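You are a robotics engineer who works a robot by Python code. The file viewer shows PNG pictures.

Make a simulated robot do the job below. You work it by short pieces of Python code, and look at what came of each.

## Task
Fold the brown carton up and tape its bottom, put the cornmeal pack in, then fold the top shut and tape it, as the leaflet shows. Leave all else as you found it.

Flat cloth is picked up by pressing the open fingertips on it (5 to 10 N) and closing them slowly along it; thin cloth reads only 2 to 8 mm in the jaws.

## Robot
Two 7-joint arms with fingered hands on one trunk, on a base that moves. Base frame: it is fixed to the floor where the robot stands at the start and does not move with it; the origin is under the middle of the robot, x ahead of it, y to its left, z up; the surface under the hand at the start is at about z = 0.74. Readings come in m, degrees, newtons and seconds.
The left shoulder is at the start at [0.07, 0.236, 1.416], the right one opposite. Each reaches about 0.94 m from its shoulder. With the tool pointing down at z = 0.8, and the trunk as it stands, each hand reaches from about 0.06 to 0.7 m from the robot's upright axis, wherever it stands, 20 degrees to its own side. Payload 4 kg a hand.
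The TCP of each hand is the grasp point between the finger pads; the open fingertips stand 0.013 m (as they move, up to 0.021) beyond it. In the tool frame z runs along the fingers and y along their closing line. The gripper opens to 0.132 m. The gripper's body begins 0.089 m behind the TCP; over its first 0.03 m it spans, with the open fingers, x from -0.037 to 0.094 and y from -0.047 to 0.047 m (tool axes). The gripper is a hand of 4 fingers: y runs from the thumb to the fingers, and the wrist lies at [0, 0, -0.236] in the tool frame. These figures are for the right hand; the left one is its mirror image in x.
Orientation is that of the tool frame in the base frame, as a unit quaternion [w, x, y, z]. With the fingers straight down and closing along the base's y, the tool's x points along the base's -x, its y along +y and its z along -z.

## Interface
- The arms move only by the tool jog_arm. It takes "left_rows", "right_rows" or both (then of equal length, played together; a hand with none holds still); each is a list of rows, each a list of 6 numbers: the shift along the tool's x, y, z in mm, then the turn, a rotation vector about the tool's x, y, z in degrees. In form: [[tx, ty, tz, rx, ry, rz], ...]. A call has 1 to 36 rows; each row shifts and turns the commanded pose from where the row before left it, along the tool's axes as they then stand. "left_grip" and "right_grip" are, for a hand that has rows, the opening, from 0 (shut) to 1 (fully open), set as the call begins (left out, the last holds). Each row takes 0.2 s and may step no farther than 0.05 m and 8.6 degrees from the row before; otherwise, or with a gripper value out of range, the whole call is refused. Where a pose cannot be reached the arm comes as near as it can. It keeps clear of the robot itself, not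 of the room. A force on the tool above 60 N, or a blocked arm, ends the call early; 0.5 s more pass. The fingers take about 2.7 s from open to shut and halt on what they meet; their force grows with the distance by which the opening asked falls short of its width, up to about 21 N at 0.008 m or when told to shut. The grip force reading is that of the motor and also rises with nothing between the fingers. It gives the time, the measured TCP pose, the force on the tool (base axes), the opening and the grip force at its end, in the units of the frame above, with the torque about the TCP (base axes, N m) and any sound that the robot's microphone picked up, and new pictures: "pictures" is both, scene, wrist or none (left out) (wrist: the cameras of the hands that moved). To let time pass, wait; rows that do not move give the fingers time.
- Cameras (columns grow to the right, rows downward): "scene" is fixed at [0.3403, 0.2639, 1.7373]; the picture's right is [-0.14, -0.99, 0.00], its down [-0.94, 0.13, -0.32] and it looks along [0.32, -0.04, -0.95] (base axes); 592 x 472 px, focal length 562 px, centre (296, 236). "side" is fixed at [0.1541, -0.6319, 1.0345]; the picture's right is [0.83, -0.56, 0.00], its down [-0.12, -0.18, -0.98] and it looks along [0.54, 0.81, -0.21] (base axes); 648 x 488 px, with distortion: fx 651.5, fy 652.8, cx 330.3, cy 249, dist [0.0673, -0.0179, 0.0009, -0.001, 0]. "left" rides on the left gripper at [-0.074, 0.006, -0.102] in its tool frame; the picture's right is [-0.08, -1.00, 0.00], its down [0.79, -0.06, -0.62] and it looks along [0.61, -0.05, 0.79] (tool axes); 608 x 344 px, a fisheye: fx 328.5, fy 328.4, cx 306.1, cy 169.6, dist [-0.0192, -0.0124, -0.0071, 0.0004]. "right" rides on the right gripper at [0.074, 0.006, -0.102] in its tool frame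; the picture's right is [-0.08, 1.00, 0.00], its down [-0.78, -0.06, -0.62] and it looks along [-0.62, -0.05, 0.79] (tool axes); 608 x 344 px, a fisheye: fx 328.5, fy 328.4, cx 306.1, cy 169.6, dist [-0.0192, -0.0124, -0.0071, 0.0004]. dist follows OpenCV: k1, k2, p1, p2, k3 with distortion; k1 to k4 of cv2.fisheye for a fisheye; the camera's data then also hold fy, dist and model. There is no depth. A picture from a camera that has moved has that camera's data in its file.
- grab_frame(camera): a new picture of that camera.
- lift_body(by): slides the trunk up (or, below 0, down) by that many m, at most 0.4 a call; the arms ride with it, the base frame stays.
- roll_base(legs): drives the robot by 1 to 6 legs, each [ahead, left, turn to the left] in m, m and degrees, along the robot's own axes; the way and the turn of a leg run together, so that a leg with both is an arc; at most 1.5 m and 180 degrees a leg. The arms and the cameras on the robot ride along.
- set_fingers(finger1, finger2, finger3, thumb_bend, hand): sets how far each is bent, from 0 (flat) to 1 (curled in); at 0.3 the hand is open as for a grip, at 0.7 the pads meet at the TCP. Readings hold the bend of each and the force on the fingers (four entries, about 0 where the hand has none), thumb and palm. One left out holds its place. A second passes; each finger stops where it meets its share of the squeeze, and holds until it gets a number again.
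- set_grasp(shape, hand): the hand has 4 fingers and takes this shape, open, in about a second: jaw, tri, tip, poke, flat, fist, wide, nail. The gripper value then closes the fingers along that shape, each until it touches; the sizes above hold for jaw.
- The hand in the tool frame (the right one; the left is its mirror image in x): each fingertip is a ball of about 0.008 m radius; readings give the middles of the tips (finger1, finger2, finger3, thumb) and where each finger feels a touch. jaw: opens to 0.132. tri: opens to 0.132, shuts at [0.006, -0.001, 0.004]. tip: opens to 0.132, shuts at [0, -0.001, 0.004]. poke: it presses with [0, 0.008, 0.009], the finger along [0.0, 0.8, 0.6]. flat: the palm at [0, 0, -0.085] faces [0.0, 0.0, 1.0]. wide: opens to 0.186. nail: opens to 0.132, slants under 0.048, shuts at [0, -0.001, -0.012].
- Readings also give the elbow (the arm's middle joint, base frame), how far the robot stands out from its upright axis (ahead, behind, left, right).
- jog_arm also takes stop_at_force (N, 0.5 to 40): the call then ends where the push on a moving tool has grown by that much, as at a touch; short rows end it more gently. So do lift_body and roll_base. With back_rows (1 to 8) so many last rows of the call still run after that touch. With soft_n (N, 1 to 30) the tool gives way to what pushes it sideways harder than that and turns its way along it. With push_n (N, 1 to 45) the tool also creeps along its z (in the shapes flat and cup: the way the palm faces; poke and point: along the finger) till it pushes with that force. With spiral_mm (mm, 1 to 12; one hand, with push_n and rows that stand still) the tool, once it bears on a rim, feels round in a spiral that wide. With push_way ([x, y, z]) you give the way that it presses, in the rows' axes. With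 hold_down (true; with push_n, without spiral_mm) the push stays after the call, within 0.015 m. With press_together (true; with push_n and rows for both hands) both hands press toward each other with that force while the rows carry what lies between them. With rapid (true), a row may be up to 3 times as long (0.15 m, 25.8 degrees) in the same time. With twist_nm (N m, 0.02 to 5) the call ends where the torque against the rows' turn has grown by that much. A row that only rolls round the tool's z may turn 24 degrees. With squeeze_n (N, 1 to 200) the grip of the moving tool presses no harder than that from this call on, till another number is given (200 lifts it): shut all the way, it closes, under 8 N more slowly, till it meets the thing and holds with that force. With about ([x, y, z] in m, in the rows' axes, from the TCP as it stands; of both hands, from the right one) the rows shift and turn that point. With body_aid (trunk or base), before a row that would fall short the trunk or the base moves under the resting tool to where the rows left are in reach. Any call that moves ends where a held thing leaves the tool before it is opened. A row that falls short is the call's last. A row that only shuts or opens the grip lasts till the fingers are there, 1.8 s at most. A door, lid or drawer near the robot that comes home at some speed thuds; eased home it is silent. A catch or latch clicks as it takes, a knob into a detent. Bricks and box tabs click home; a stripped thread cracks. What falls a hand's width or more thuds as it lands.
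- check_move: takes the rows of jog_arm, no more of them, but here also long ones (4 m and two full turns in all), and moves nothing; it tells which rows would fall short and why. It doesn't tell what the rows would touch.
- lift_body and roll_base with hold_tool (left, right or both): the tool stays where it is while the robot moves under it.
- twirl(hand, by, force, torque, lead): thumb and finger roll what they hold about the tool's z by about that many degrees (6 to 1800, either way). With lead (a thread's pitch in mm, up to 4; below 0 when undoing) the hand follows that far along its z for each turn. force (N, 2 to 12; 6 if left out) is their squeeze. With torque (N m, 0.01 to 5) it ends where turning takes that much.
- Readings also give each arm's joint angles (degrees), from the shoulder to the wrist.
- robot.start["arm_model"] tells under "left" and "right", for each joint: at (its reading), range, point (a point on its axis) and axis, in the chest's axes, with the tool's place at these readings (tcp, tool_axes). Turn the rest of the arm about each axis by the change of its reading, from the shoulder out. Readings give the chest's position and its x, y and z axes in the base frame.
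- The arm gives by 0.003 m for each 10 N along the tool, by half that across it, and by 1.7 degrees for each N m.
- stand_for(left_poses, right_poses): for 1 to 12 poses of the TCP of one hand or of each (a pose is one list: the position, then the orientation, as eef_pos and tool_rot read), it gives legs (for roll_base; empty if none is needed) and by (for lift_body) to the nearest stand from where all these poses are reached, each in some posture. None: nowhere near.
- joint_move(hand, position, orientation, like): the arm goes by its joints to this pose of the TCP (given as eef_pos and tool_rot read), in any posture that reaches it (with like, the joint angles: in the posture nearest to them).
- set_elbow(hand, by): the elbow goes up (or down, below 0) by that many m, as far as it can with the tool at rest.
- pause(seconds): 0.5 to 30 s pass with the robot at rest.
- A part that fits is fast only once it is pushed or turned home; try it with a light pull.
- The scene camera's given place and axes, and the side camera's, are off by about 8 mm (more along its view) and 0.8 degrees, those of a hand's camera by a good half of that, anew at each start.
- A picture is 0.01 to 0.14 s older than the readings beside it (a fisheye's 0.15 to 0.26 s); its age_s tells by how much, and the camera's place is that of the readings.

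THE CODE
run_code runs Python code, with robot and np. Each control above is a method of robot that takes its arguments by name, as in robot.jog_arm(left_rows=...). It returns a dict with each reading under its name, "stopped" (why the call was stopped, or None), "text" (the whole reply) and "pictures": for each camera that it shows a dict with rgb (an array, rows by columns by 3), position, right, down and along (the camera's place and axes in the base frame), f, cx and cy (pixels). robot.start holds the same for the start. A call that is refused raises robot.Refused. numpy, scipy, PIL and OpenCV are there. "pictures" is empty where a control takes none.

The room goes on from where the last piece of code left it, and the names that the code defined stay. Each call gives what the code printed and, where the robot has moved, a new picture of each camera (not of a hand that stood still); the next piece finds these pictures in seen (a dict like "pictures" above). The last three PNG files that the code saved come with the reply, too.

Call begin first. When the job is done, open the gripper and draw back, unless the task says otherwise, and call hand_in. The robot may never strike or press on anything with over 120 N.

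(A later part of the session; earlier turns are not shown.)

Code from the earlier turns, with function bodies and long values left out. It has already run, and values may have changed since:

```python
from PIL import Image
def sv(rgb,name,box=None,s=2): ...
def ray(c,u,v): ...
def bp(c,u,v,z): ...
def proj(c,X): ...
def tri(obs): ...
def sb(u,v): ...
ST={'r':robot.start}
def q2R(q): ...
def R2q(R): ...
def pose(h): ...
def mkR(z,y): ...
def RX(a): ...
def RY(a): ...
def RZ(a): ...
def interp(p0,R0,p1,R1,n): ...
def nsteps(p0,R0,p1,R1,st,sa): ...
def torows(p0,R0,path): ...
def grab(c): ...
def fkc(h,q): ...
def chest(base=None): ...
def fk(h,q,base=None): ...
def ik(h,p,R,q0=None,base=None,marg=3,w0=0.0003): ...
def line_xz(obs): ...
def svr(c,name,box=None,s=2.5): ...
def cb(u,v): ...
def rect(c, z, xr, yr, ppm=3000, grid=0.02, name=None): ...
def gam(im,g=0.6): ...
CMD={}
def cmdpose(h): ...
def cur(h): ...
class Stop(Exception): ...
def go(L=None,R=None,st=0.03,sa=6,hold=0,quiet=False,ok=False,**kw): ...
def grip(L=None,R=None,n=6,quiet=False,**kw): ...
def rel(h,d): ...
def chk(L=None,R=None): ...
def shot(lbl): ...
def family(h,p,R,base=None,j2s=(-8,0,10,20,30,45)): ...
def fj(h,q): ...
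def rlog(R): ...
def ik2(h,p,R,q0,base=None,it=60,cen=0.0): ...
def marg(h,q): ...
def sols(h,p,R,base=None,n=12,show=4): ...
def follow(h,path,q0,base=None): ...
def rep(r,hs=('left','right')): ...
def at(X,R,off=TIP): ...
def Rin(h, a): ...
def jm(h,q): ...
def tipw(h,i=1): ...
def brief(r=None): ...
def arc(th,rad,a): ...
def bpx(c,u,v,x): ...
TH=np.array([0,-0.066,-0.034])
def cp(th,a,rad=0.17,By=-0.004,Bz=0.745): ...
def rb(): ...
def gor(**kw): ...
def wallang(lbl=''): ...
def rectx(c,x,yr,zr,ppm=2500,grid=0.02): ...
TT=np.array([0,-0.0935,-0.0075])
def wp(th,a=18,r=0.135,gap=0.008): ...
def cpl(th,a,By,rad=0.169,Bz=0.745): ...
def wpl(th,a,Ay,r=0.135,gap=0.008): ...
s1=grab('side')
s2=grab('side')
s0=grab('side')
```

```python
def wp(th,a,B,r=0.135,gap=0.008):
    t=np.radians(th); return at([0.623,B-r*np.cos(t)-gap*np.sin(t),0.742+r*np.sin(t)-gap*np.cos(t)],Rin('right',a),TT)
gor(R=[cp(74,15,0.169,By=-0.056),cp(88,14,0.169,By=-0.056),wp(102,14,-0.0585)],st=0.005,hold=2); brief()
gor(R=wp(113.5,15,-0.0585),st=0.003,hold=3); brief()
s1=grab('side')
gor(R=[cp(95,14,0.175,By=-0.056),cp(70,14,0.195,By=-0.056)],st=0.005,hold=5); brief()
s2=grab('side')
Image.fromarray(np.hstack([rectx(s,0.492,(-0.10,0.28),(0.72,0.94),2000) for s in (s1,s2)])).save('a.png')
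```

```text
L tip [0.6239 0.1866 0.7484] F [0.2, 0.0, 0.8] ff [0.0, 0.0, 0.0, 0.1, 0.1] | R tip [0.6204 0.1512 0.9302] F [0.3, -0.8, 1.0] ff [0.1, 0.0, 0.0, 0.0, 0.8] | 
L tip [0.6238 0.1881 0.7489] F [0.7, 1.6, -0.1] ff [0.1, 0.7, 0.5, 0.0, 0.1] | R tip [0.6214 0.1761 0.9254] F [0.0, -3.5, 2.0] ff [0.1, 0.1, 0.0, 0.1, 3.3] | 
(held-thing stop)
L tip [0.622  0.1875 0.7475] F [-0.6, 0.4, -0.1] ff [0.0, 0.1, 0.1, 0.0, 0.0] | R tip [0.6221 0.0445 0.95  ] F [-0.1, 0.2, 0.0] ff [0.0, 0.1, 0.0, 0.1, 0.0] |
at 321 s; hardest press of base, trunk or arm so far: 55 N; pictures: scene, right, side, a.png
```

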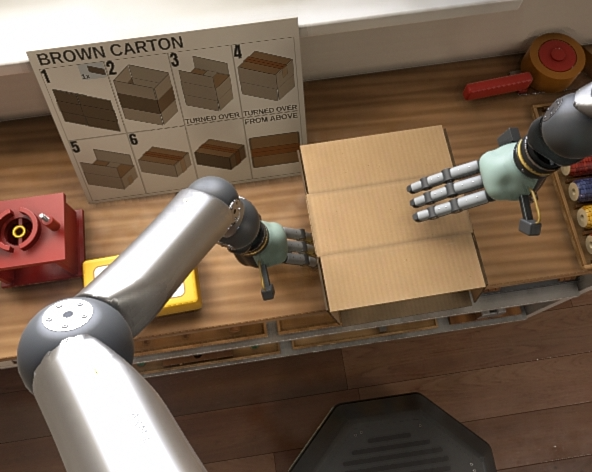

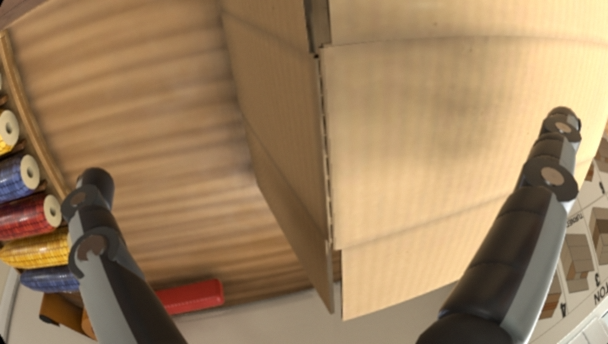

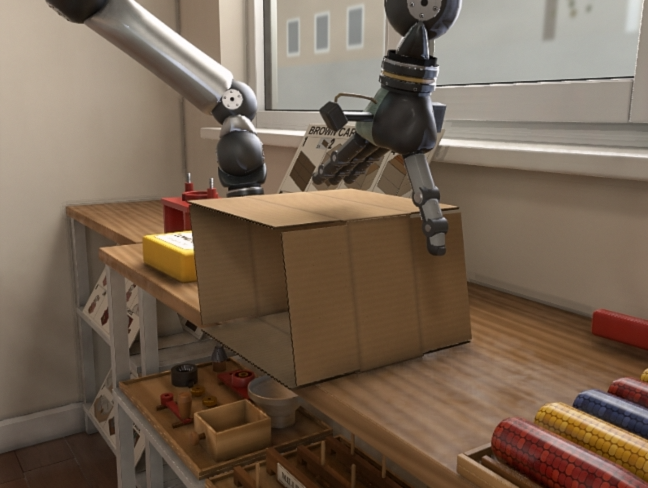

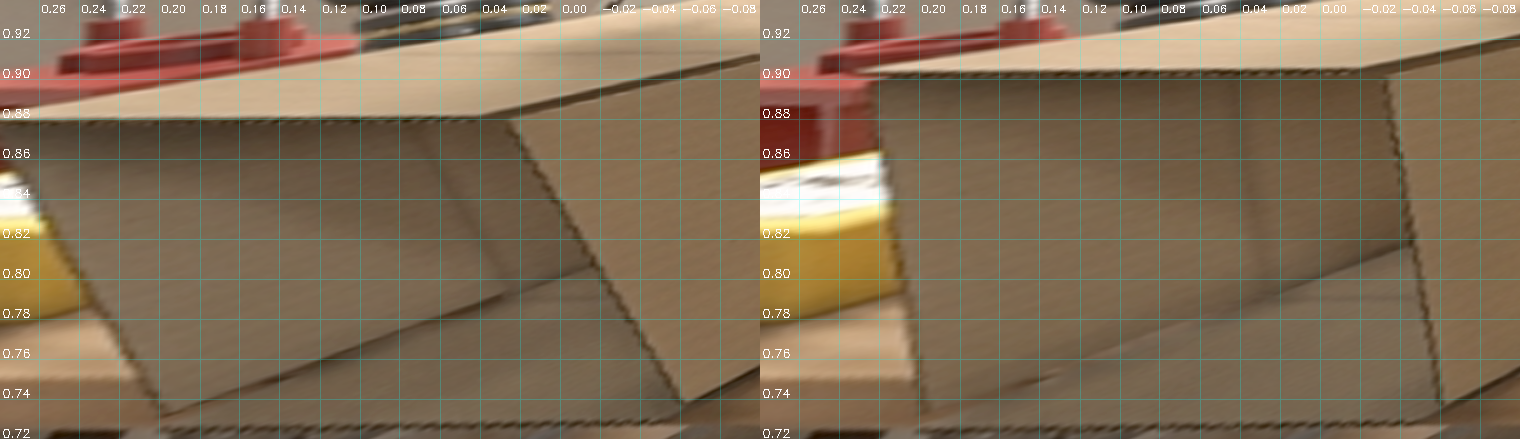

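```python
from scipy.ndimage import map_coordinates
def wallang(c,yr=(-0.12,0.0),x=0.492,ar=(55,125)):
    g=c['rgb'].astype(float).mean(2); best=None
    rs=np.linspace(0.015,0.15,60)
    for y0 in np.arange(yr[0],yr[1],0.001):
        for th in np.arange(ar[0],ar[1],0.5):
            t=np.radians(th); Y=y0-rs*np.cos(t); Z=0.735+rs*np.sin(t)
            pts=np.concatenate([np.stack([np.full(60,x),Y+d,Z],1) for d in (0,-0.005,0.005)])
            uv=proj(c,pts); v=map_coordinates(g,[uv[:,1],uv[:,0]],order=1).reshape(3,60)
            s=np.mean(np.minimum(v[1],v[2])-v[0])
            if best is None or s>best[0]: best=(round(s,1),round(y0,4),th)
    return best
print(wallang(s1),wallang(s2))
gor(L=[at([0.623,0.215,0.76],Rin('left',14)),at([0.623,0.27,0.85],Rin('left',14)),at([0.623,0.27,0.99],Rin('left',14))],R=[at([0.623,-0.17,0.95],Rin('right',16),TH)]*3,st=0.02)
ST['r']=robot.set_fingers(finger1=0,finger2=0,finger3=0,thumb_bend=0,hand='left'); ST['r']=robot.pause(seconds=2)
CMD.clear()
gor(L=[at([0.623,0.24,0.96],Rin('left',16),TH),at([0.623,0.24,0.91],Rin('left',16),TH)],st=0.015)
gor(L=[at([0.623,0.185,0.912],Rin('left',16),TH)],st=0.005,hold=2); print(wallang(grab('side')))
gor(L=[at([0.623,0.155,0.910],Rin('left',16),TH)],st=0.005,hold=2); print(wallang(grab('side')))
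```

```text
(np.float64(13.1), np.float64(-0.062), np.float64(122.0)) (np.float64(16.6), np.float64(-0.061), np.float64(100.0))
(np.float64(17.0), np.float64(-0.061), np.float64(93.0))
(np.float64(15.3), np.float64(-0.062), np.float64(83.0))
at 338 s; hardest press of base, trunk or arm so far: 55 N; pictures: scene, right, left, side
```

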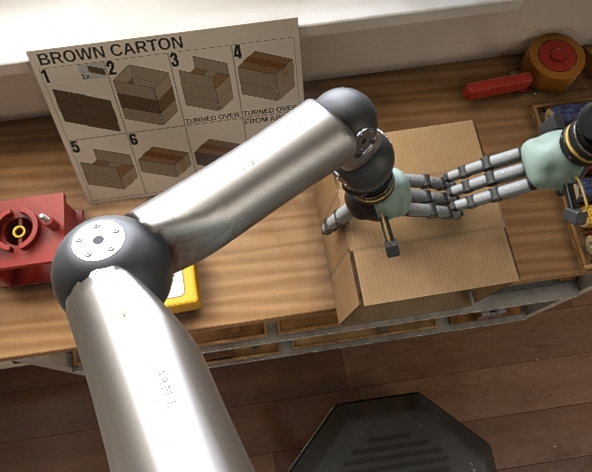

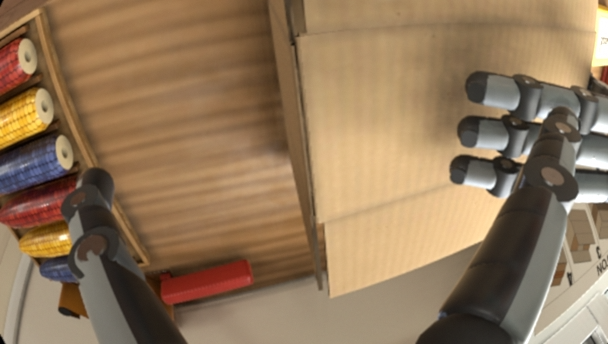

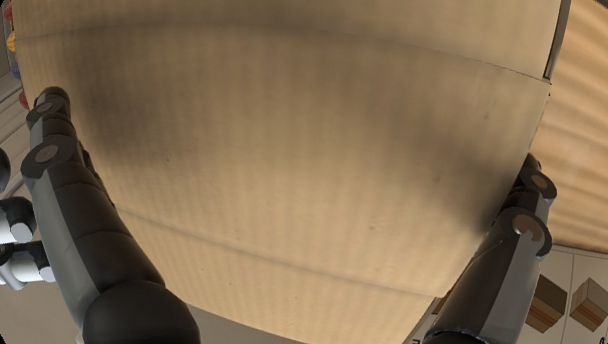

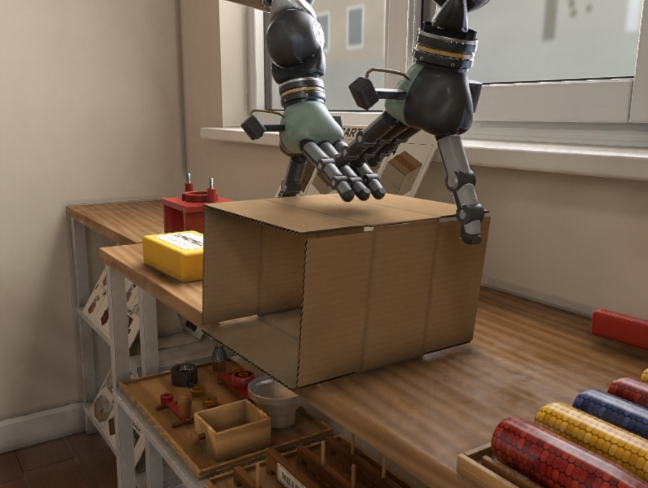

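```python
gor(R=at([0.623,-0.30,0.99],Rin('right',16),TH),st=0.02)
def lean(target):
    a=wallang(grab('side'),(-0.09,-0.04))
    for i in range(5):
        d=a[2]-target
        if d<0.8: break
        dy=-0.17*np.radians(d)*0.85; dz=-dy*np.tan(np.radians((a[2]+target)/2-90))
        gor(L=rel('left',[0,dy,dz]),st=0.003,hold=2); a=wallang(grab('side'),(-0.09,-0.04)); print(a)
lean(72); pL=cur('left')
gor(L=at([0.623,0.22,0.915],Rin('left',16),TH),st=0.005,hold=6); print('rest',wallang(grab('side'),(-0.09,-0.04)))
```

```text
(np.float64(15.1), np.float64(-0.062), np.float64(73.0))
(np.float64(14.7), np.float64(-0.062), np.float64(71.5))
rest (np.float64(17.4), np.float64(-0.062), np.float64(80.5))
at 351 s; hardest press of base, trunk or arm so far: 55 N; pictures: scene, right, left, side
```

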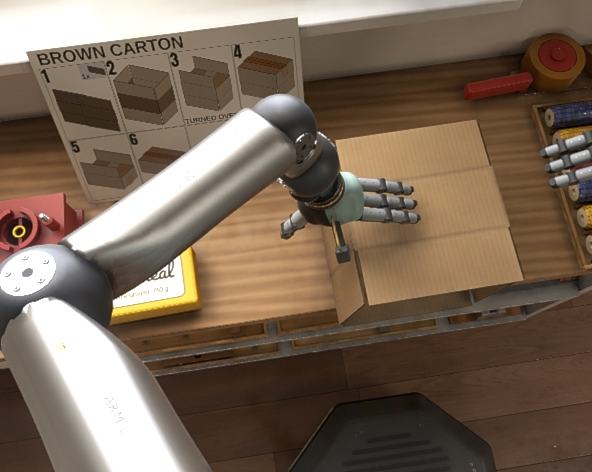

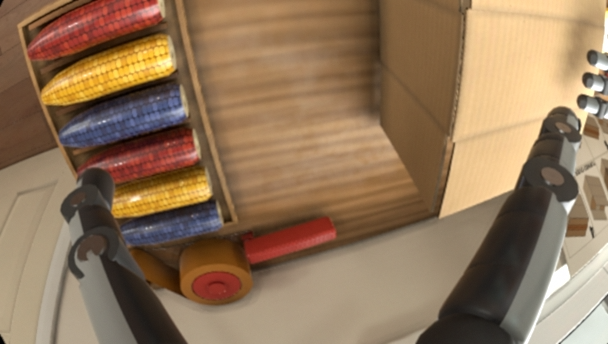

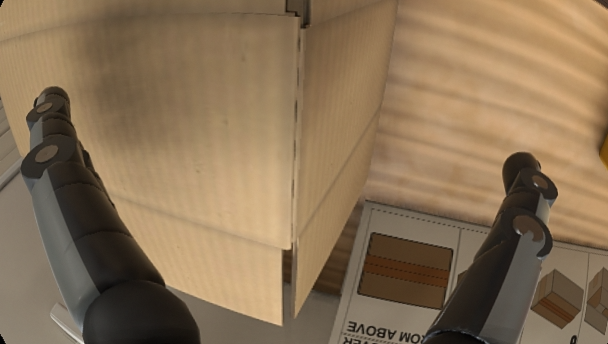

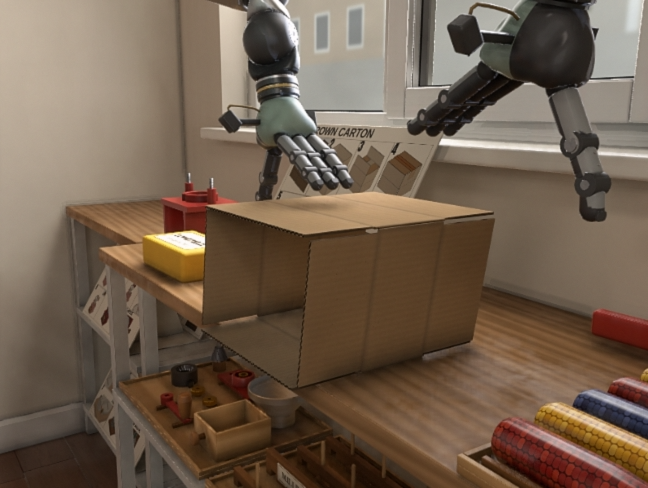

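```python
def Rside(h,phi):  # tool z inward; phi=0 fingers up, 90 fingers toward +x
    s=1 if h=='right' else -1; t=np.radians(phi)
    return mkR([0,s,0],[np.sin(t),0,np.cos(t)])
def pathof(wps,st=0.03,sa=6):
    out=[wps[0]]
    for a,b in zip(wps[:-1],wps[1:]): out+=interp(np.array(a[0],float),a[1],np.array(b[0],float),b[1],nsteps(np.array(a[0],float),a[1],np.array(b[0],float),b[1],st,sa))
    return out
def test(h,wps,base,q0=None):
    Q,em=follow(h,pathof(wps),ST['r'][h+'_joint angles'] if q0 is None else q0,base)
    print(h,'err %.4f'%em,'min',Q.min(0).round(0),'max',Q.max(0).round(0),'marg %.0f'%min(marg(h,q) for q in Q)); return Q
for base in [(0.105,0.045,0,1.30),(0.105,0.045,0,1.22),(0.16,0.045,0,1.25)]:
    print(base)
    for h,s in (('left',1),('right',-1)):
        test(h,[([0.623,0.06+s*0.2,0.92],Rin(h,30)),([0.623,0.06+s*0.17,0.855],Rside(h,0)),([0.623,0.06+s*0.135,0.855],Rside(h,0)),([0.623,0.03+s*0.135,0.94],Rside(h,0)),([0.65,0.0+s*0.135,0.94],Rside(h,90)),([0.69,0.0+s*0.135,0.877],Rside(h,90)),([0.69,0.0+s*0.17,0.877],Rside(h,90))],base)
```

```text
(0.105, 0.045, 0, 1.3)
left err 0.0000 min [ 40.  25. -86.  32. -63.  14.  19.] max [ 74.  59. -55.  96. -32.  84. 109.] marg 18
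right err 0.0002 min [ 42.  28. -92.  21. -64.  11.  20.] max [ 72.  57. -65.  97. -14.  97. 128.] marg 7
(0.105, 0.045, 0, 1.22)
left err 0.0000 min [ 39.  35. -85.  53. -70.  19.  30.] max [ 83.  64. -46. 101. -29.  72. 117.] marg 11
right err 0.0000 min [ 42.  40. -86.  44. -70.  16.  32.] max [ 81.  62. -55. 102. -27.  86. 111.] marg 11
(0.16, 0.045, 0, 1.25)
left err 0.0000 min [ 29.  40. -83.  64. -66.  14.  29.] max [ 76.  70. -44. 112. -23.  70. 118.] marg 15
right err 0.0000 min [ 32.  46. -81.  55. -66.  11.  31.] max [ 74.  67. -49. 113. -22.  79. 112.] marg 15
at 351 s; hardest press of base, trunk or arm so far: 55 N; pictures: none, as the robot has not moved
```

```python
gor(L=([0.623,0.27,1.0],Rin('left',30)),R=([0.623,-0.17,1.0],Rin('right',30)),st=0.02)
grip(L=0.6,R=0.6,n=8,quiet=True)
r=robot.lift_body(by=-0.11,hold_tool='both'); ST['r']=r; print(r['stopped'])
r=robot.roll_base(legs=[[0.055,0,0]],hold_tool='both'); rep(r); CMD.clear(); print(r['robot x, y, heading'],r['chest position'],r['right_fingertips'])
gor(L=[([0.623,0.25,0.92],Rin('left',70)),([0.623,0.245,0.857],Rside('left',0))],R=[([0.623,-0.15,0.92],Rin('right',70)),([0.623,-0.135,0.857],Rside('right',0))],st=0.015,sa=5,hold=1); rep(ST['r']);
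```

```text
None
L p [0.6236 0.2693 0.9991] z [-0.   -0.5  -0.87] y [ 0.   -0.87  0.5 ] F [0.9, 0.3, -0.8] T [-0.01, 0.04, -0.02] w 0.079 ff [0.1, 0.1, 0.0, 0.0, 0.1, 0.1] j [84, 68, -80, 115, -73, 20, 51]
R p [ 0.6243 -0.1702  1.0007] z [-0.    0.5  -0.87] y [-0.    0.87  0.5 ] F [0.4, -0.1, -0.3] T [0.0, 0.03, 0.03] w 0.0788 ff [0.1, 0.0, 0.0, 0.0, 0.0, 0.0] j [80, 67, -74, 115, -74, 19, 52]
[0.1597, 0.0443, 0.2] [0.1602, 0.0446, 1.2605] [[0.0229, 0.0471, 0.0052], [-0.0002, 0.0468, 0.0051], [-0.0238, 0.0466, 0.0051], [-0.0005, -0.0495, 0.0043]]
L p [0.6215 0.2462 0.8569] z [ 0. -1. -0.] y [ 0.01 -0.    1.  ] F [-0.1, 0.1, 0.3] T [-0.01, -0.01, -0.01] w 0.079 ff [0.1, 0.1, 0.0, 0.1, 0.0, 0.0] j [40, 57, -80, 74, -19, 72, 31]
R p [ 0.6246 -0.1366  0.8566] z [-0.  1. -0.] y [-0.  0.  1.] F [-0.6, -0.3, -0.3] T [-0.01, 0.02, -0.05] w 0.0789 ff [0.1, 0.1, 0.0, 0.0, 0.0, 0.0] j [39, 56, -76, 76, -23, 70, 28]
at 365 s; hardest press of base, trunk or arm so far: 55 N; pictures: scene, right, left, side
```

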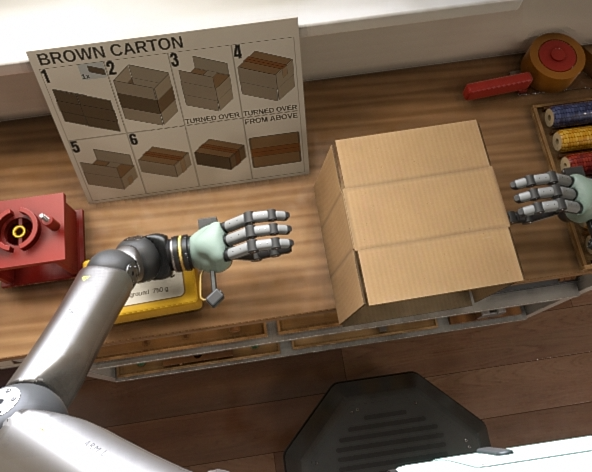

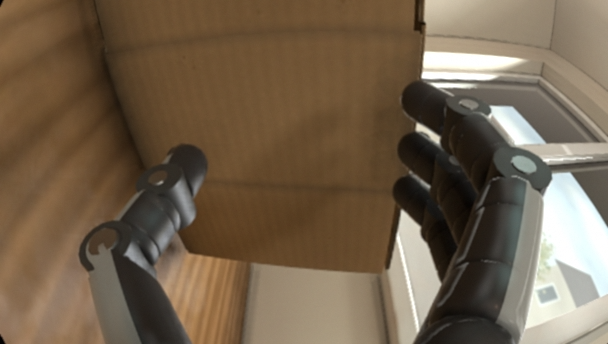

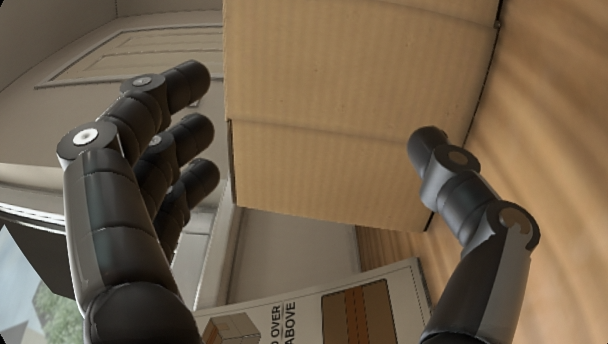

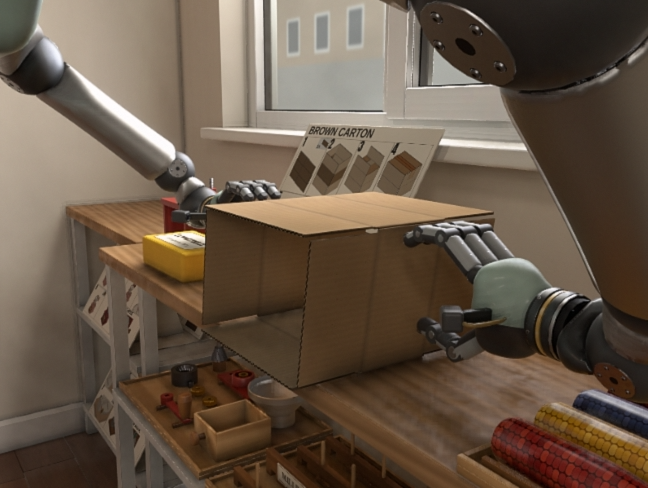

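```python
def bpy(c,u,v,y):
    o,d=ray(c,u,v); return o+d*(y-o[1])/d[1]
print(bpy(seen['right'],260,32,-0.085),bpy(seen['right'],280,188,-0.085),bpy(seen['left'],330,133,0.16),bpy(seen['left'],440,10,0.168))
gor(L=([0.623,0.215,0.847],Rside('left',0)),R=([0.623,-0.112,0.847],Rside('right',0)),st=0.008)
r=go(L=([0.623,0.183,0.847],Rside('left',0)),R=([0.623,-0.072,0.847],Rside('right',0)),st=0.002,stop_at_force=4,ok=True)
```

```text
[ 0.585  -0.085   0.8379] [ 0.6812 -0.085   0.8363] [0.6609 0.16   0.8376] [0.5667 0.168  0.7854]
L p [0.6226 0.1947 0.8479] z [ 0. -1. -0.] y [ 0. -0.  1.] F [-0.5, 0.5, 0.3] T [-0.07, 0.01, 0.03] w 0.0798 ff [0.0, 0.0, 0.9, 0.1, 0.1, 0.0] j [38, 54, -78, 77, -18, 66, 32]
R p [ 0.624  -0.0833  0.8457] z [-0.  1. -0.] y [-0. -0.  1.] F [0.8, -1.3, 0.2] T [0.02, -0.01, 0.0] w 0.0781 ff [0.2, 0.4, 0.0, 0.0, 0.1, 0.0] j [37, 51, -75, 77, -22, 63, 29]
  > stopped in row 17 (left hand): the force on the tool changed by as much as was asked; the commanded pose now lies on the row's line, as far along as the tool got
at 370 s; hardest press of base, trunk or arm so far: 55 N; pictures: scene, right, left, side
```

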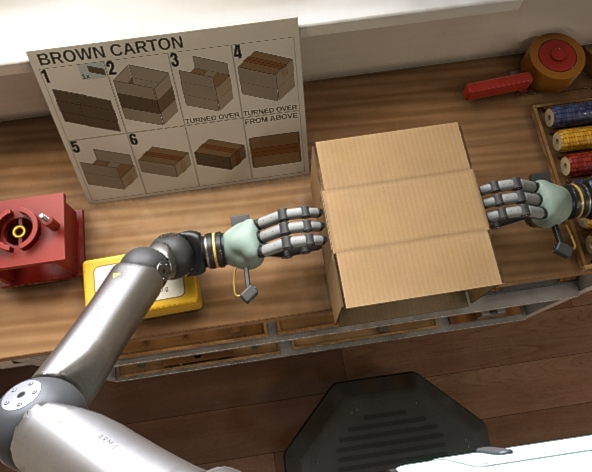

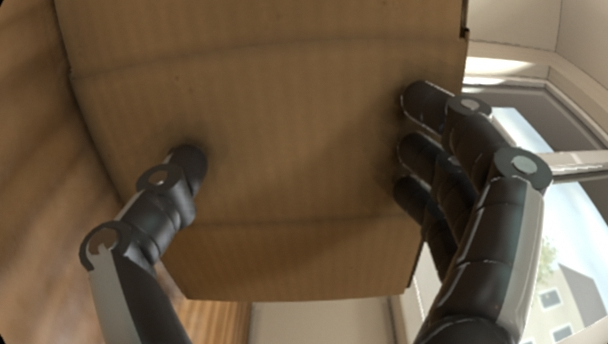

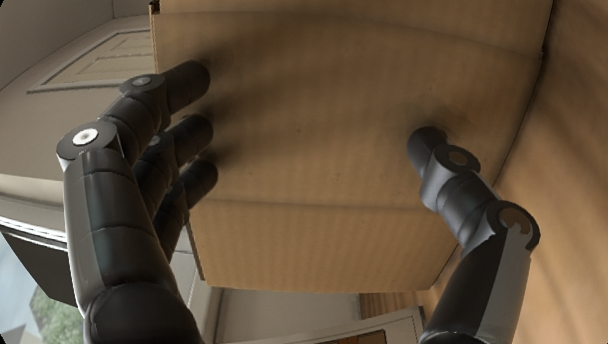

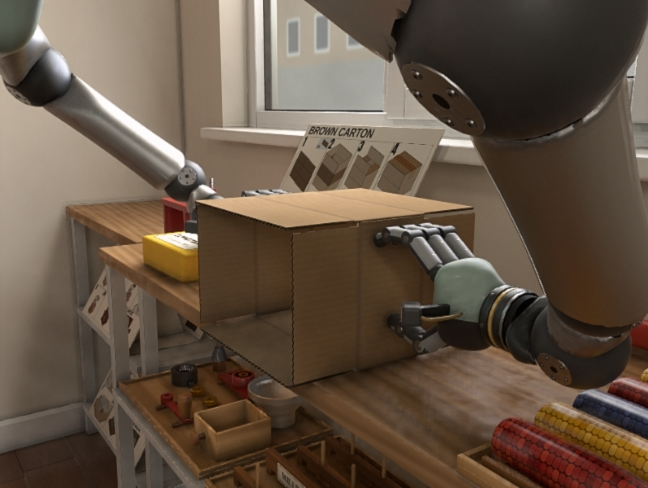

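```python
CMD.clear()
def pair(c,half,phi): 
    c=np.array(c,float); return dict(L=(c+[0,half,0],Rside('left',phi)),R=(c-[0,half,0],Rside('right',phi)))
for half in (0.136,0.134,0.132):
    gor(**pair([0.623,0.0557,0.847],half,0),st=0.002,hold=3); r=ST['r']; print(half,r['left_ft_force'],r['right_ft_force'],r['left_finger forces'],r['right_finger forces'])
    if r['left_ft_force'][1]>7: break
HALF=half
print(wallang(grab('side'),(-0.09,-0.04)))
gor(**pair([0.623,0.0557,0.875],HALF,0),st=0.006,hold=3); rep(ST['r']);
```

```text
0.136 [0.4, 3.0, 2.1] [-1.2, -3.4, -0.1] [0.2, 0.4, 2.5, 0.0, 0.0, 0.0] [0.2, 2.1, 1.0, 0.0, 0.0, 0.0]
0.134 [0.9, 6.9, 1.1] [-0.9, -7.3, -0.1] [0.0, 2.0, 5.1, 0.1, 0.0, 0.0] [5.8, 0.6, 0.0, 0.0, 0.8, 0.1]
0.132 [1.4, 9.7, 1.4] [-0.8, -9.9, -0.2] [0.0, 1.6, 7.8, 0.1, 0.7, 0.1] [3.7, 2.2, 3.0, 0.0, 1.7, 0.0]
(np.float64(13.8), np.float64(-0.048), np.float64(89.5))
L p [0.6232 0.1937 0.875 ] z [ 0.01 -1.    0.01] y [0.01 0.01 1.  ] F [1.2, 12.3, -0.7] T [-0.51, 0.06, 0.13] w 0.0786 ff [1.2, 4.2, 6.5, 0.0, 0.8, 0.0] j [38, 56, -75, 82, -18, 64, 34]
R p [ 0.6224 -0.0805  0.8731] z [-0.    1.    0.01] y [-0.   -0.01  1.  ] F [-1.4, -11.8, 0.5] T [0.57, -0.08, 0.23] w 0.0801 ff [6.5, 5.6, 0.0, 0.0, 0.5, 0.0] j [36, 54, -72, 82, -22, 62, 31]
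at 375 s; hardest press of base, trunk or arm so far: 55 N; pictures: scene, right, left, side
```

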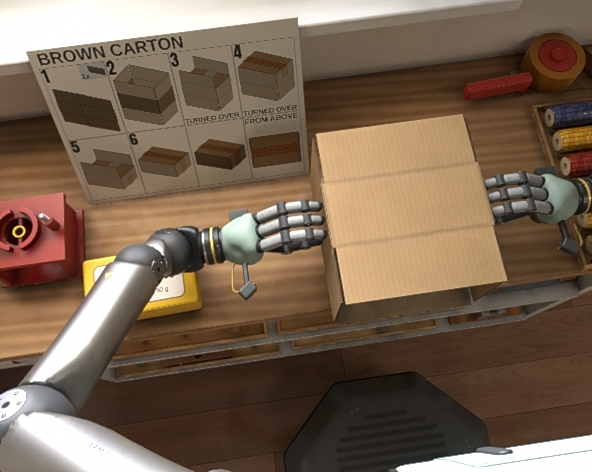

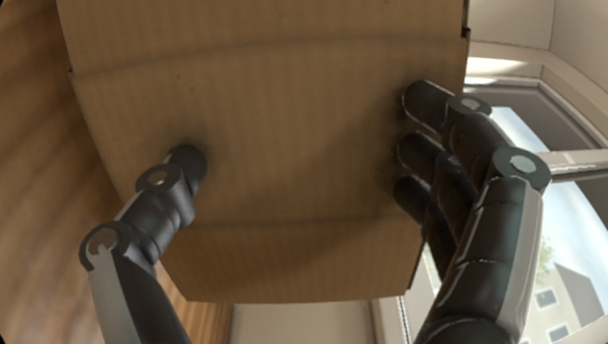

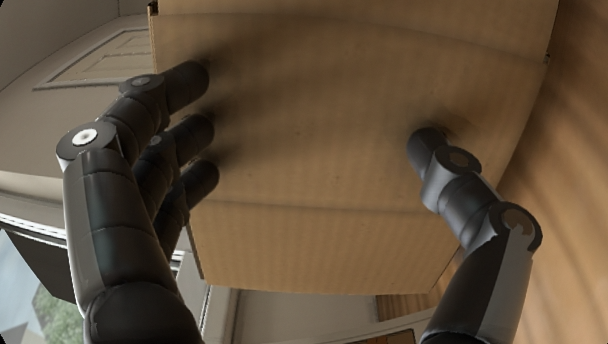

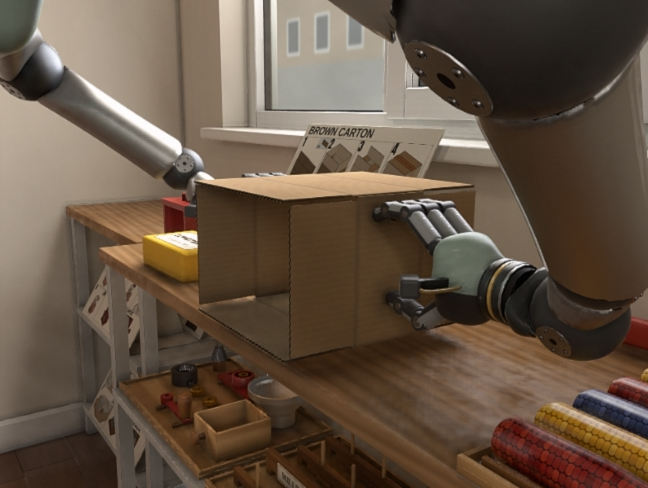

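```python
def pair(c,half,phi,tilt=2.0): 
    c=np.array(c,float); T=RX(-tilt)
    return dict(L=(c+[0,half,0],Rside('left',phi)@T),R=(c-[0,half,0],Rside('right',phi)@T))
print(pair([0,0,0],0,0)['R'][1])
def sq():
    r=ST['r']; print('F',r['left_ft_force'],r['right_ft_force'],'ff',r['left_finger forces'][:5],r['right_finger forces'][:5],'j',np.round(r['left_joint angles']),np.round(r['right_joint angles']))
gor(**pair([0.623,0.0557,0.875],0.1325,0),st=0.002,sa=1,hold=3); sq()
gor(**pair([0.623,0.03,0.935],0.1325,0),st=0.008,hold=2); sq()
gor(**pair([0.635,0.015,0.935],0.1325,45),st=0.008,sa=3,hold=2); sq()
```

```text
[[-1.      0.      0.    ]
 [ 0.     -0.0349  0.9994]
 [ 0.      0.9994  0.0349]]
F [-0.4, 10.2, -1.4] [0.4, -10.7, -0.8] ff [0.1, 0.0, 1.2, 0.1, 9.1] [0.8, 1.0, 0.1, 0.1, 8.6] j [ 38.  56. -75.  81. -18.  65.  33.] [ 35.  54. -71.  82. -22.  61.  32.]
F [0.5, 11.4, -0.7] [-1.0, -10.4, -0.7] ff [0.0, 0.0, 0.7, 0.0, 10.1] [0.3, 0.5, 0.0, 0.0, 10.3] j [ 37.  60. -68.  93. -19.  58.  40.] [ 35.  61. -65.  91. -23.  60.  37.]
F [-0.8, 11.5, -0.4] [-0.7, -11.5, -0.8] ff [0.0, 0.1, 0.0, 0.0, 11.4] [0.0, 0.1, 0.0, 0.0, 11.5] j [ 32.  55. -58.  92. -30.  54.  79.] [ 31.  59. -54.  87. -36.  61.  75.]
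at 383 s; hardest press of base, trunk or arm so far: 55 N; pictures: scene, right, left, side
```

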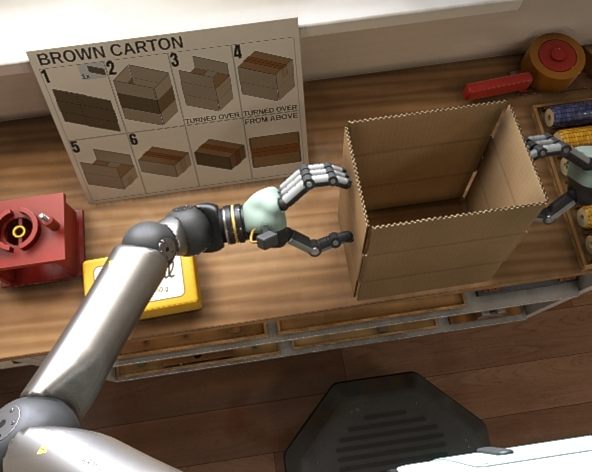

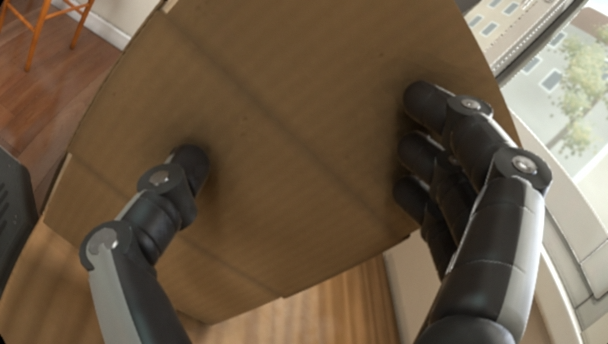

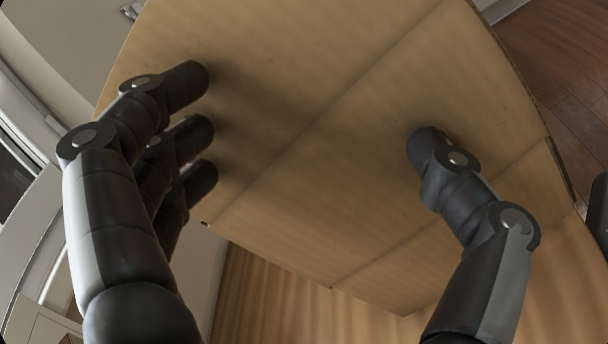

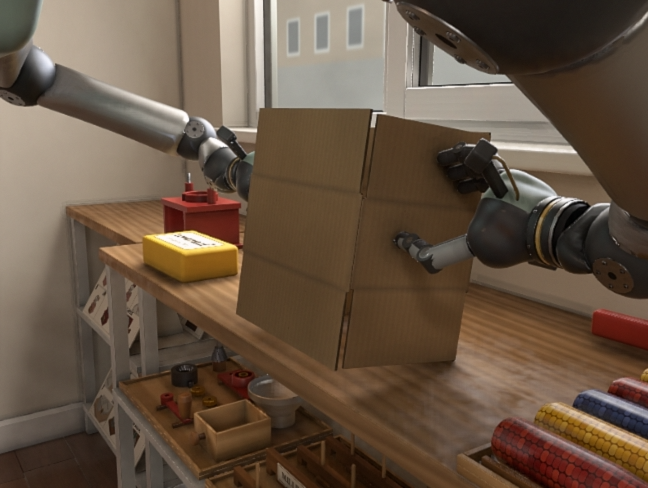

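```python
sd=seen['side']
for n,uv in {'nearbot':(340,366),'farbot':(455,359),'neartop':(374,114),'fartop':(490,133),'thumb':(398,238)}.items(): print(n,bpy(sd,*uv,-0.107))
print(tipw('right',3),tipw('left',3))
svr(sd,'a.png',(200,80,560,400),3.5)
```

```text
nearbot [ 0.518  -0.107   0.7696]
farbot [ 0.6842 -0.107   0.7404]
neartop [ 0.558 -0.107  1.026]
fartop [ 0.7238 -0.107   1.0034]
thumb [ 0.5926 -0.107   0.897 ]
[ 0.602  -0.1179  0.9017] [0.5998 0.1495 0.9005]
at 383 s; hardest press of base, trunk or arm so far: 55 N; pictures: a.png
```

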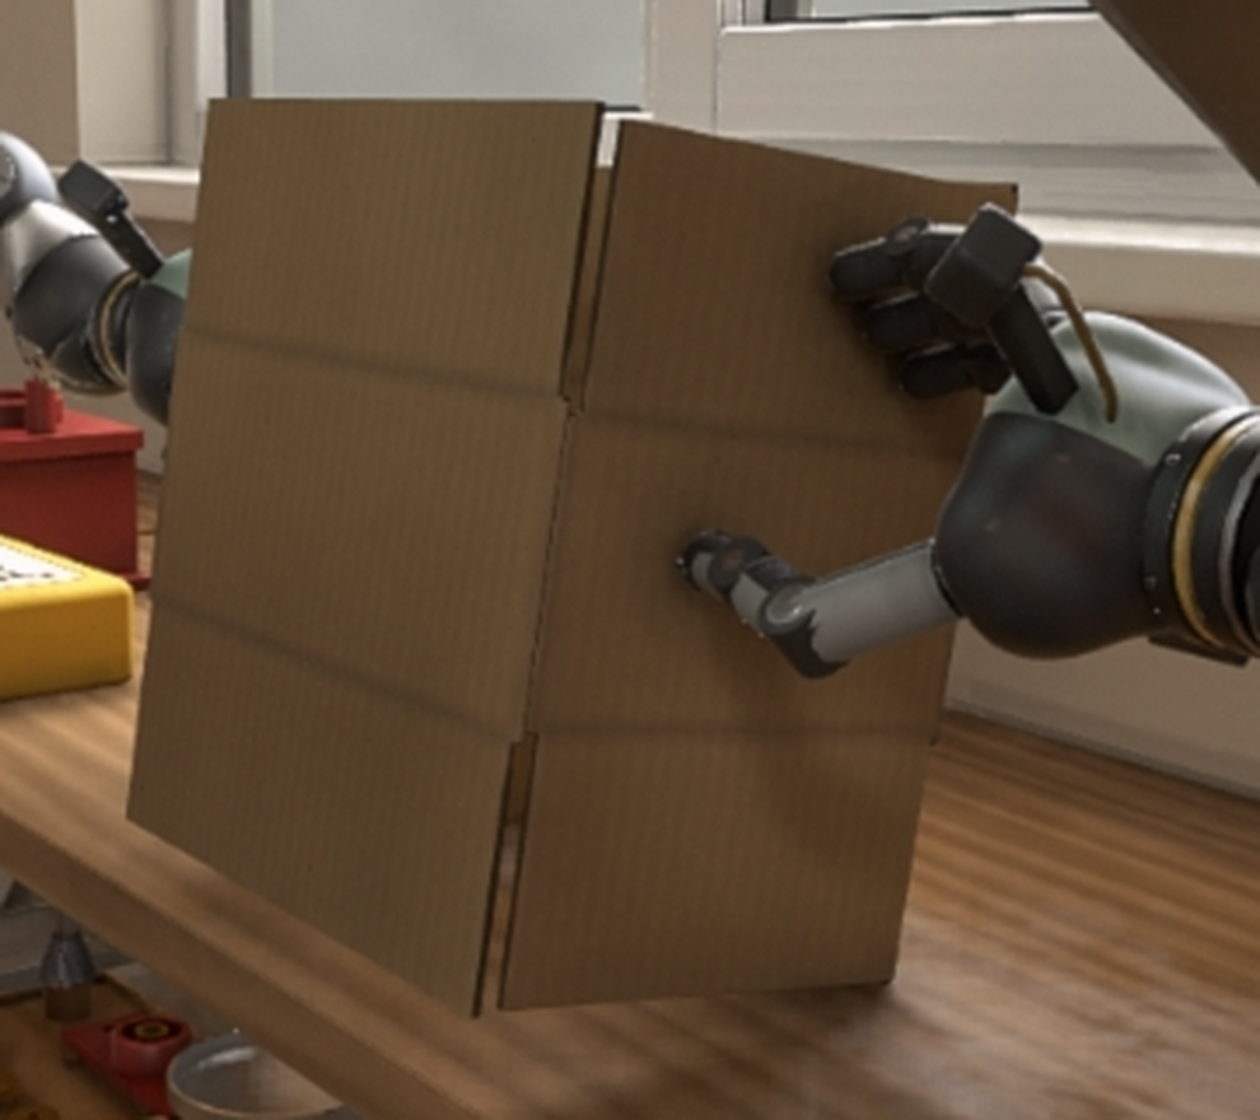

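```python
gor(**pair([0.635-0.013,0.015,0.935-0.008],0.1325,45),st=0.003,hold=1); sq()
gor(**pair([0.635-0.026,0.015,0.935-0.0175],0.1325,45),st=0.003,hold=3); sq()
sd=grab('side'); svr(sd,'a.png',(200,80,560,400),3)
```

```text
F [0.2, 10.4, -0.6] [0.9, -9.9, -0.8] ff [0.0, 0.0, 0.0, 0.0, 9.7] [0.0, 0.0, 0.0, 0.0, 9.7] j [ 30.  56. -58.  93. -29.  54.  78.] [ 28.  60. -54.  89. -35.  61.  74.]
F [-0.1, 11.9, -0.1] [0.9, -12.3, 2.2] ff [0.0, 0.1, 0.0, 0.0, 11.7] [0.0, 0.1, 0.1, 0.0, 12.6] j [ 29.  57. -60.  94. -26.  54.  78.] [ 27.  60. -54.  89. -34.  61.  73.]
at 387 s; hardest press of base, trunk or arm so far: 55 N; pictures: scene, right, left, side, a.png
```

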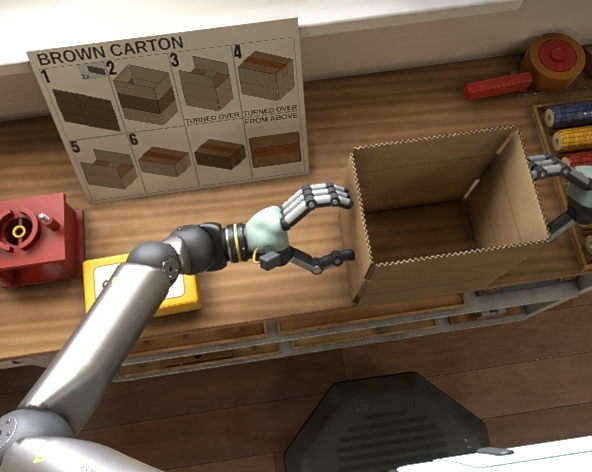

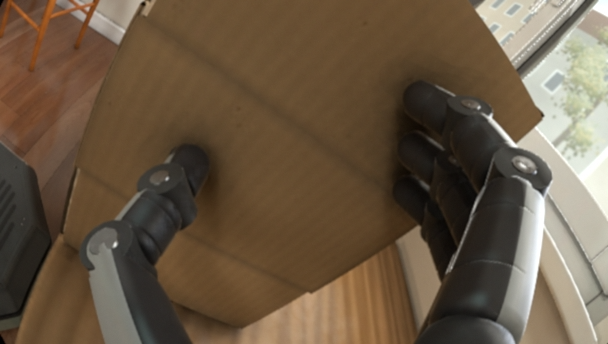

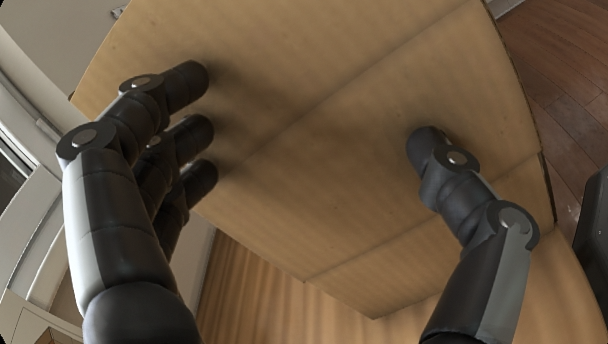

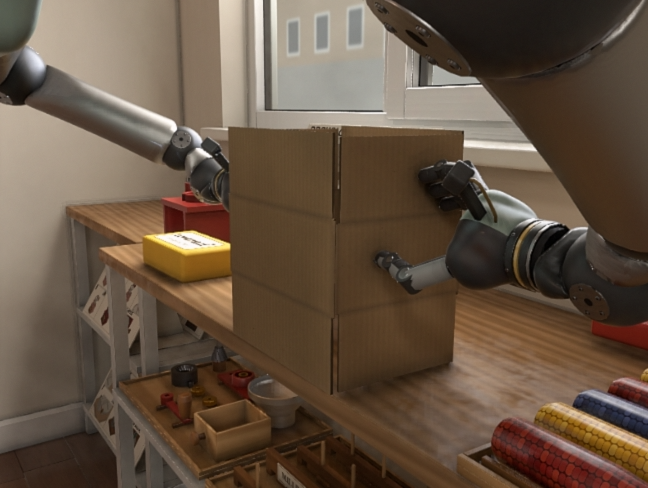

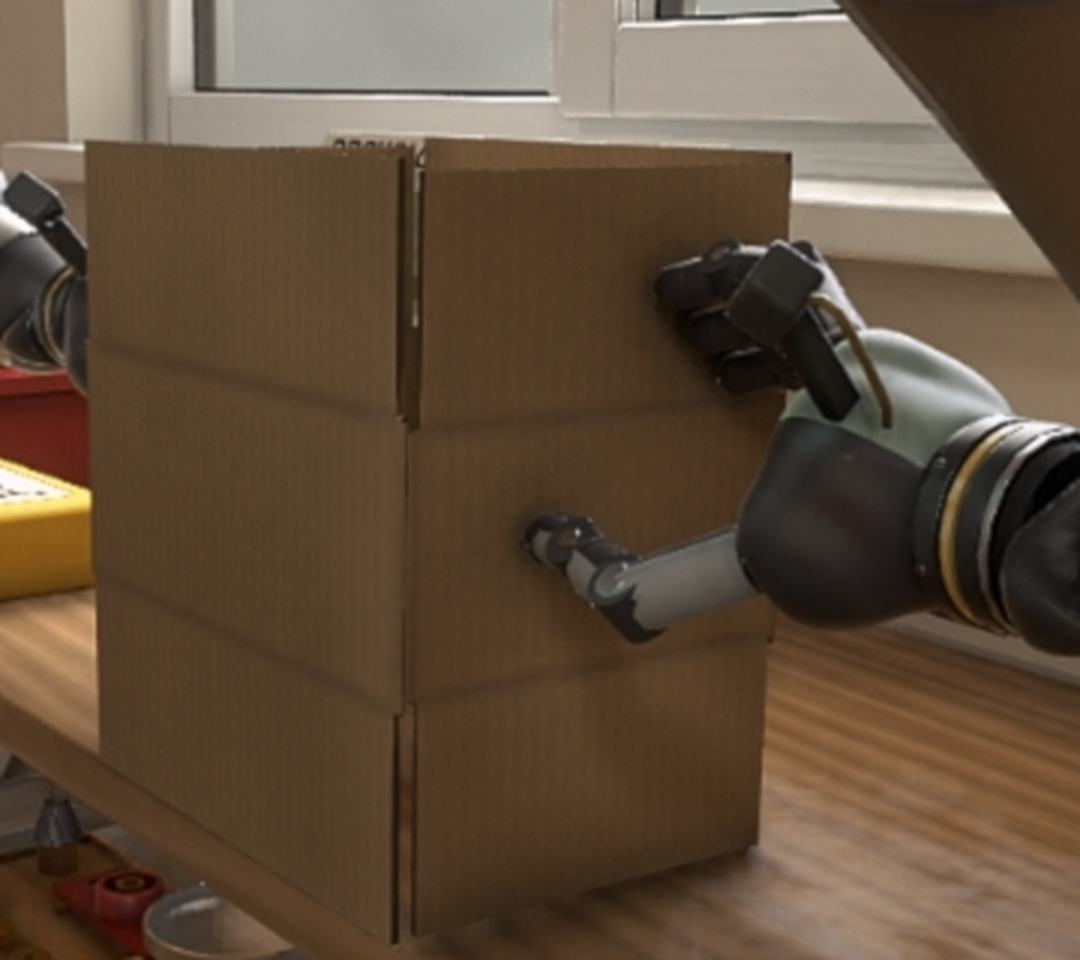

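```python
gor(**pair([0.609,0.015,0.9175],0.146,45,1.0),st=0.003,hold=2); sq()
gor(**pair([0.607,0.015,0.878],0.146,90,0.8),st=0.008,hold=1); sq()
for half in (0.136,0.134,0.1325):
    gor(**pair([0.607,0.015,0.878],half,90,0.8),st=0.002,hold=3); sq()
```

```text
F [0.0, 1.4, 0.8] [0.4, 0.7, -0.7] ff [0.1, 0.0, 0.0, 0.0, 0.0] [0.0, 0.0, 0.0, 0.0, 0.1] j [ 29.  58. -59.  93. -26.  55.  78.] [ 27.  60. -55.  88. -34.  62.  72.]
F [-0.5, -0.1, -0.6] [0.0, 0.1, -0.1] ff [0.0, 0.1, 0.0, 0.0, 0.1] [0.0, 0.1, 0.1, 0.1, 0.0] j [ 24.  52. -53.  86. -38.  55. 112.] [ 26.  55. -52.  80. -47.  62. 105.]
F [-0.8, 2.3, -0.4] [0.6, -2.0, -0.5] ff [0.1, 0.0, 1.3, 0.1, 0.9] [0.1, 0.0, 1.2, 0.0, 1.1] j [ 24.  52. -53.  87. -38.  54. 112.] [ 25.  54. -52.  81. -47.  61. 105.]
F [0.6, 7.9, 0.3] [0.4, -8.0, -0.8] ff [3.2, 0.0, 0.1, 0.0, 4.5] [0.1, 1.4, 1.7, 0.0, 4.4] j [ 25.  51. -53.  86. -39.  54. 112.] [ 25.  55. -52.  81. -47.  60. 105.]
F [0.7, 10.5, -0.4] [-0.8, -10.4, -1.7] ff [3.4, 0.0, 0.2, 0.0, 6.7] [0.5, 3.3, 0.0, 0.0, 6.4] j [ 25.  51. -53.  86. -39.  54. 112.] [ 25.  55. -52.  81. -47.  61. 105.]
at 395 s; hardest press of base, trunk or arm so far: 55 N; pictures: scene, right, left, side
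```

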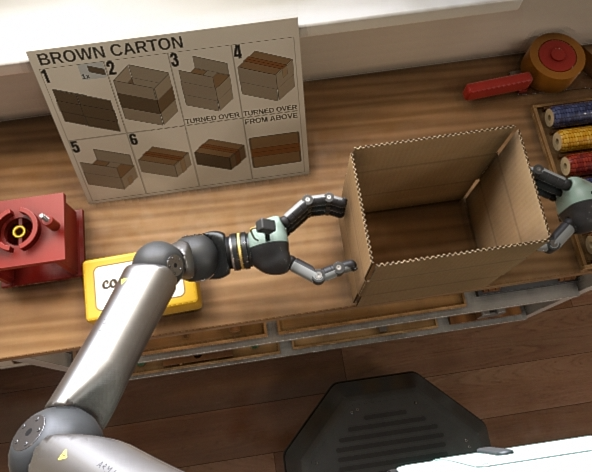

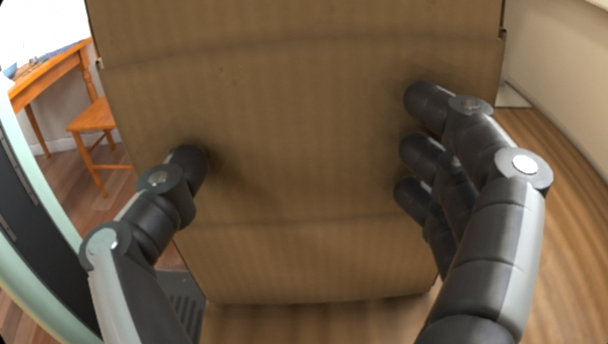

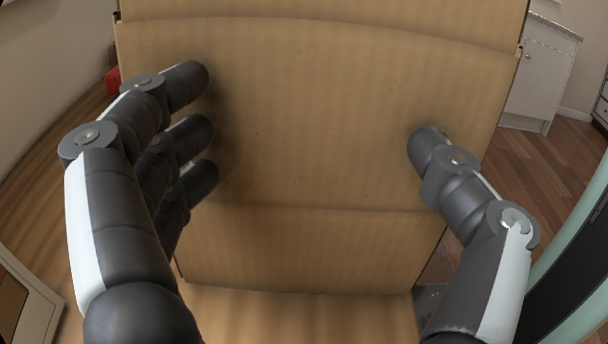

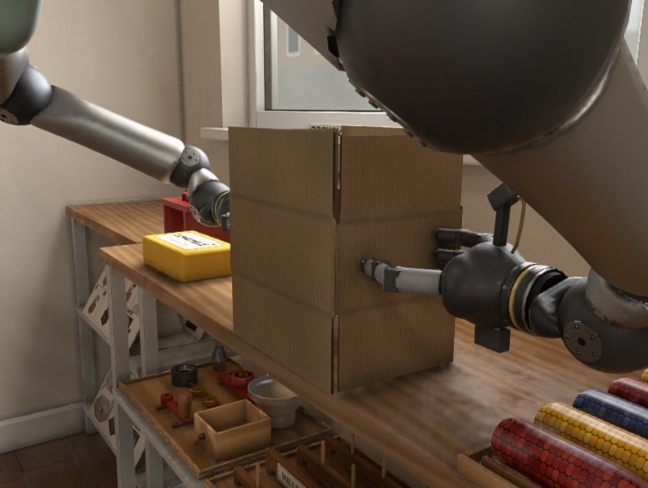

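```python
gor(**pair([0.607,0.015,0.890],0.1325,90,0.6),st=0.004,hold=1); sq()
gor(**pair([0.675,0.015,0.890],0.1325,90,0.6),st=0.008,hold=1); sq()
r=go(**pair([0.675,0.015,0.8775],0.1325,90,0.6),st=0.002,hold=2,quiet=True,ok=True); sq()
gor(**pair([0.675,0.015,0.8775],0.142,90,0.6),st=0.002,hold=1); sq()
gor(**pair([0.675,0.015,0.89],0.17,90,0.6),st=0.01,hold=3)
sc=grab('scene'); rect(sc,1.012,(0.56,0.82),(-0.15,0.18),3000,name='a.png');
```

```text
F [-0.4, 9.3, -0.1] [-0.2, -8.8, -0.4] ff [1.9, 0.0, 1.8, 0.1, 5.4] [0.0, 1.4, 2.3, 0.1, 5.3] j [ 25.  52. -52.  88. -39.  54. 113.] [ 24.  55. -49.  83. -47.  60. 107.]
F [0.7, 10.6, -1.4] [0.6, -10.7, -0.4] ff [1.6, 0.0, 2.5, 0.0, 6.6] [2.5, 0.8, 1.2, 0.0, 6.3] j [ 37.  45. -58.  74. -44.  58. 111.] [ 40.  48. -60.  67. -52.  65. 103.]
F [0.0, 10.1, -0.5] [-0.2, -10.4, -0.2] ff [2.0, 0.0, 2.6, 0.0, 5.6] [1.7, 2.2, 1.1, 0.1, 5.4] j [ 37.  44. -60.  71. -44.  59. 109.] [ 41.  47. -63.  65. -51.  67. 102.]
F [0.0, 0.0, -0.2] [-0.1, 0.1, -0.2] ff [0.0, 0.1, 0.1, 0.0, 0.0] [0.0, 0.1, 0.0, 0.0, 0.0] j [ 38.  44. -60.  70. -44.  60. 109.] [ 41.  47. -64.  64. -52.  68. 101.]
at 404 s; hardest press of base, trunk or arm so far: 55 N; pictures: scene, right, left, side, a.png
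```

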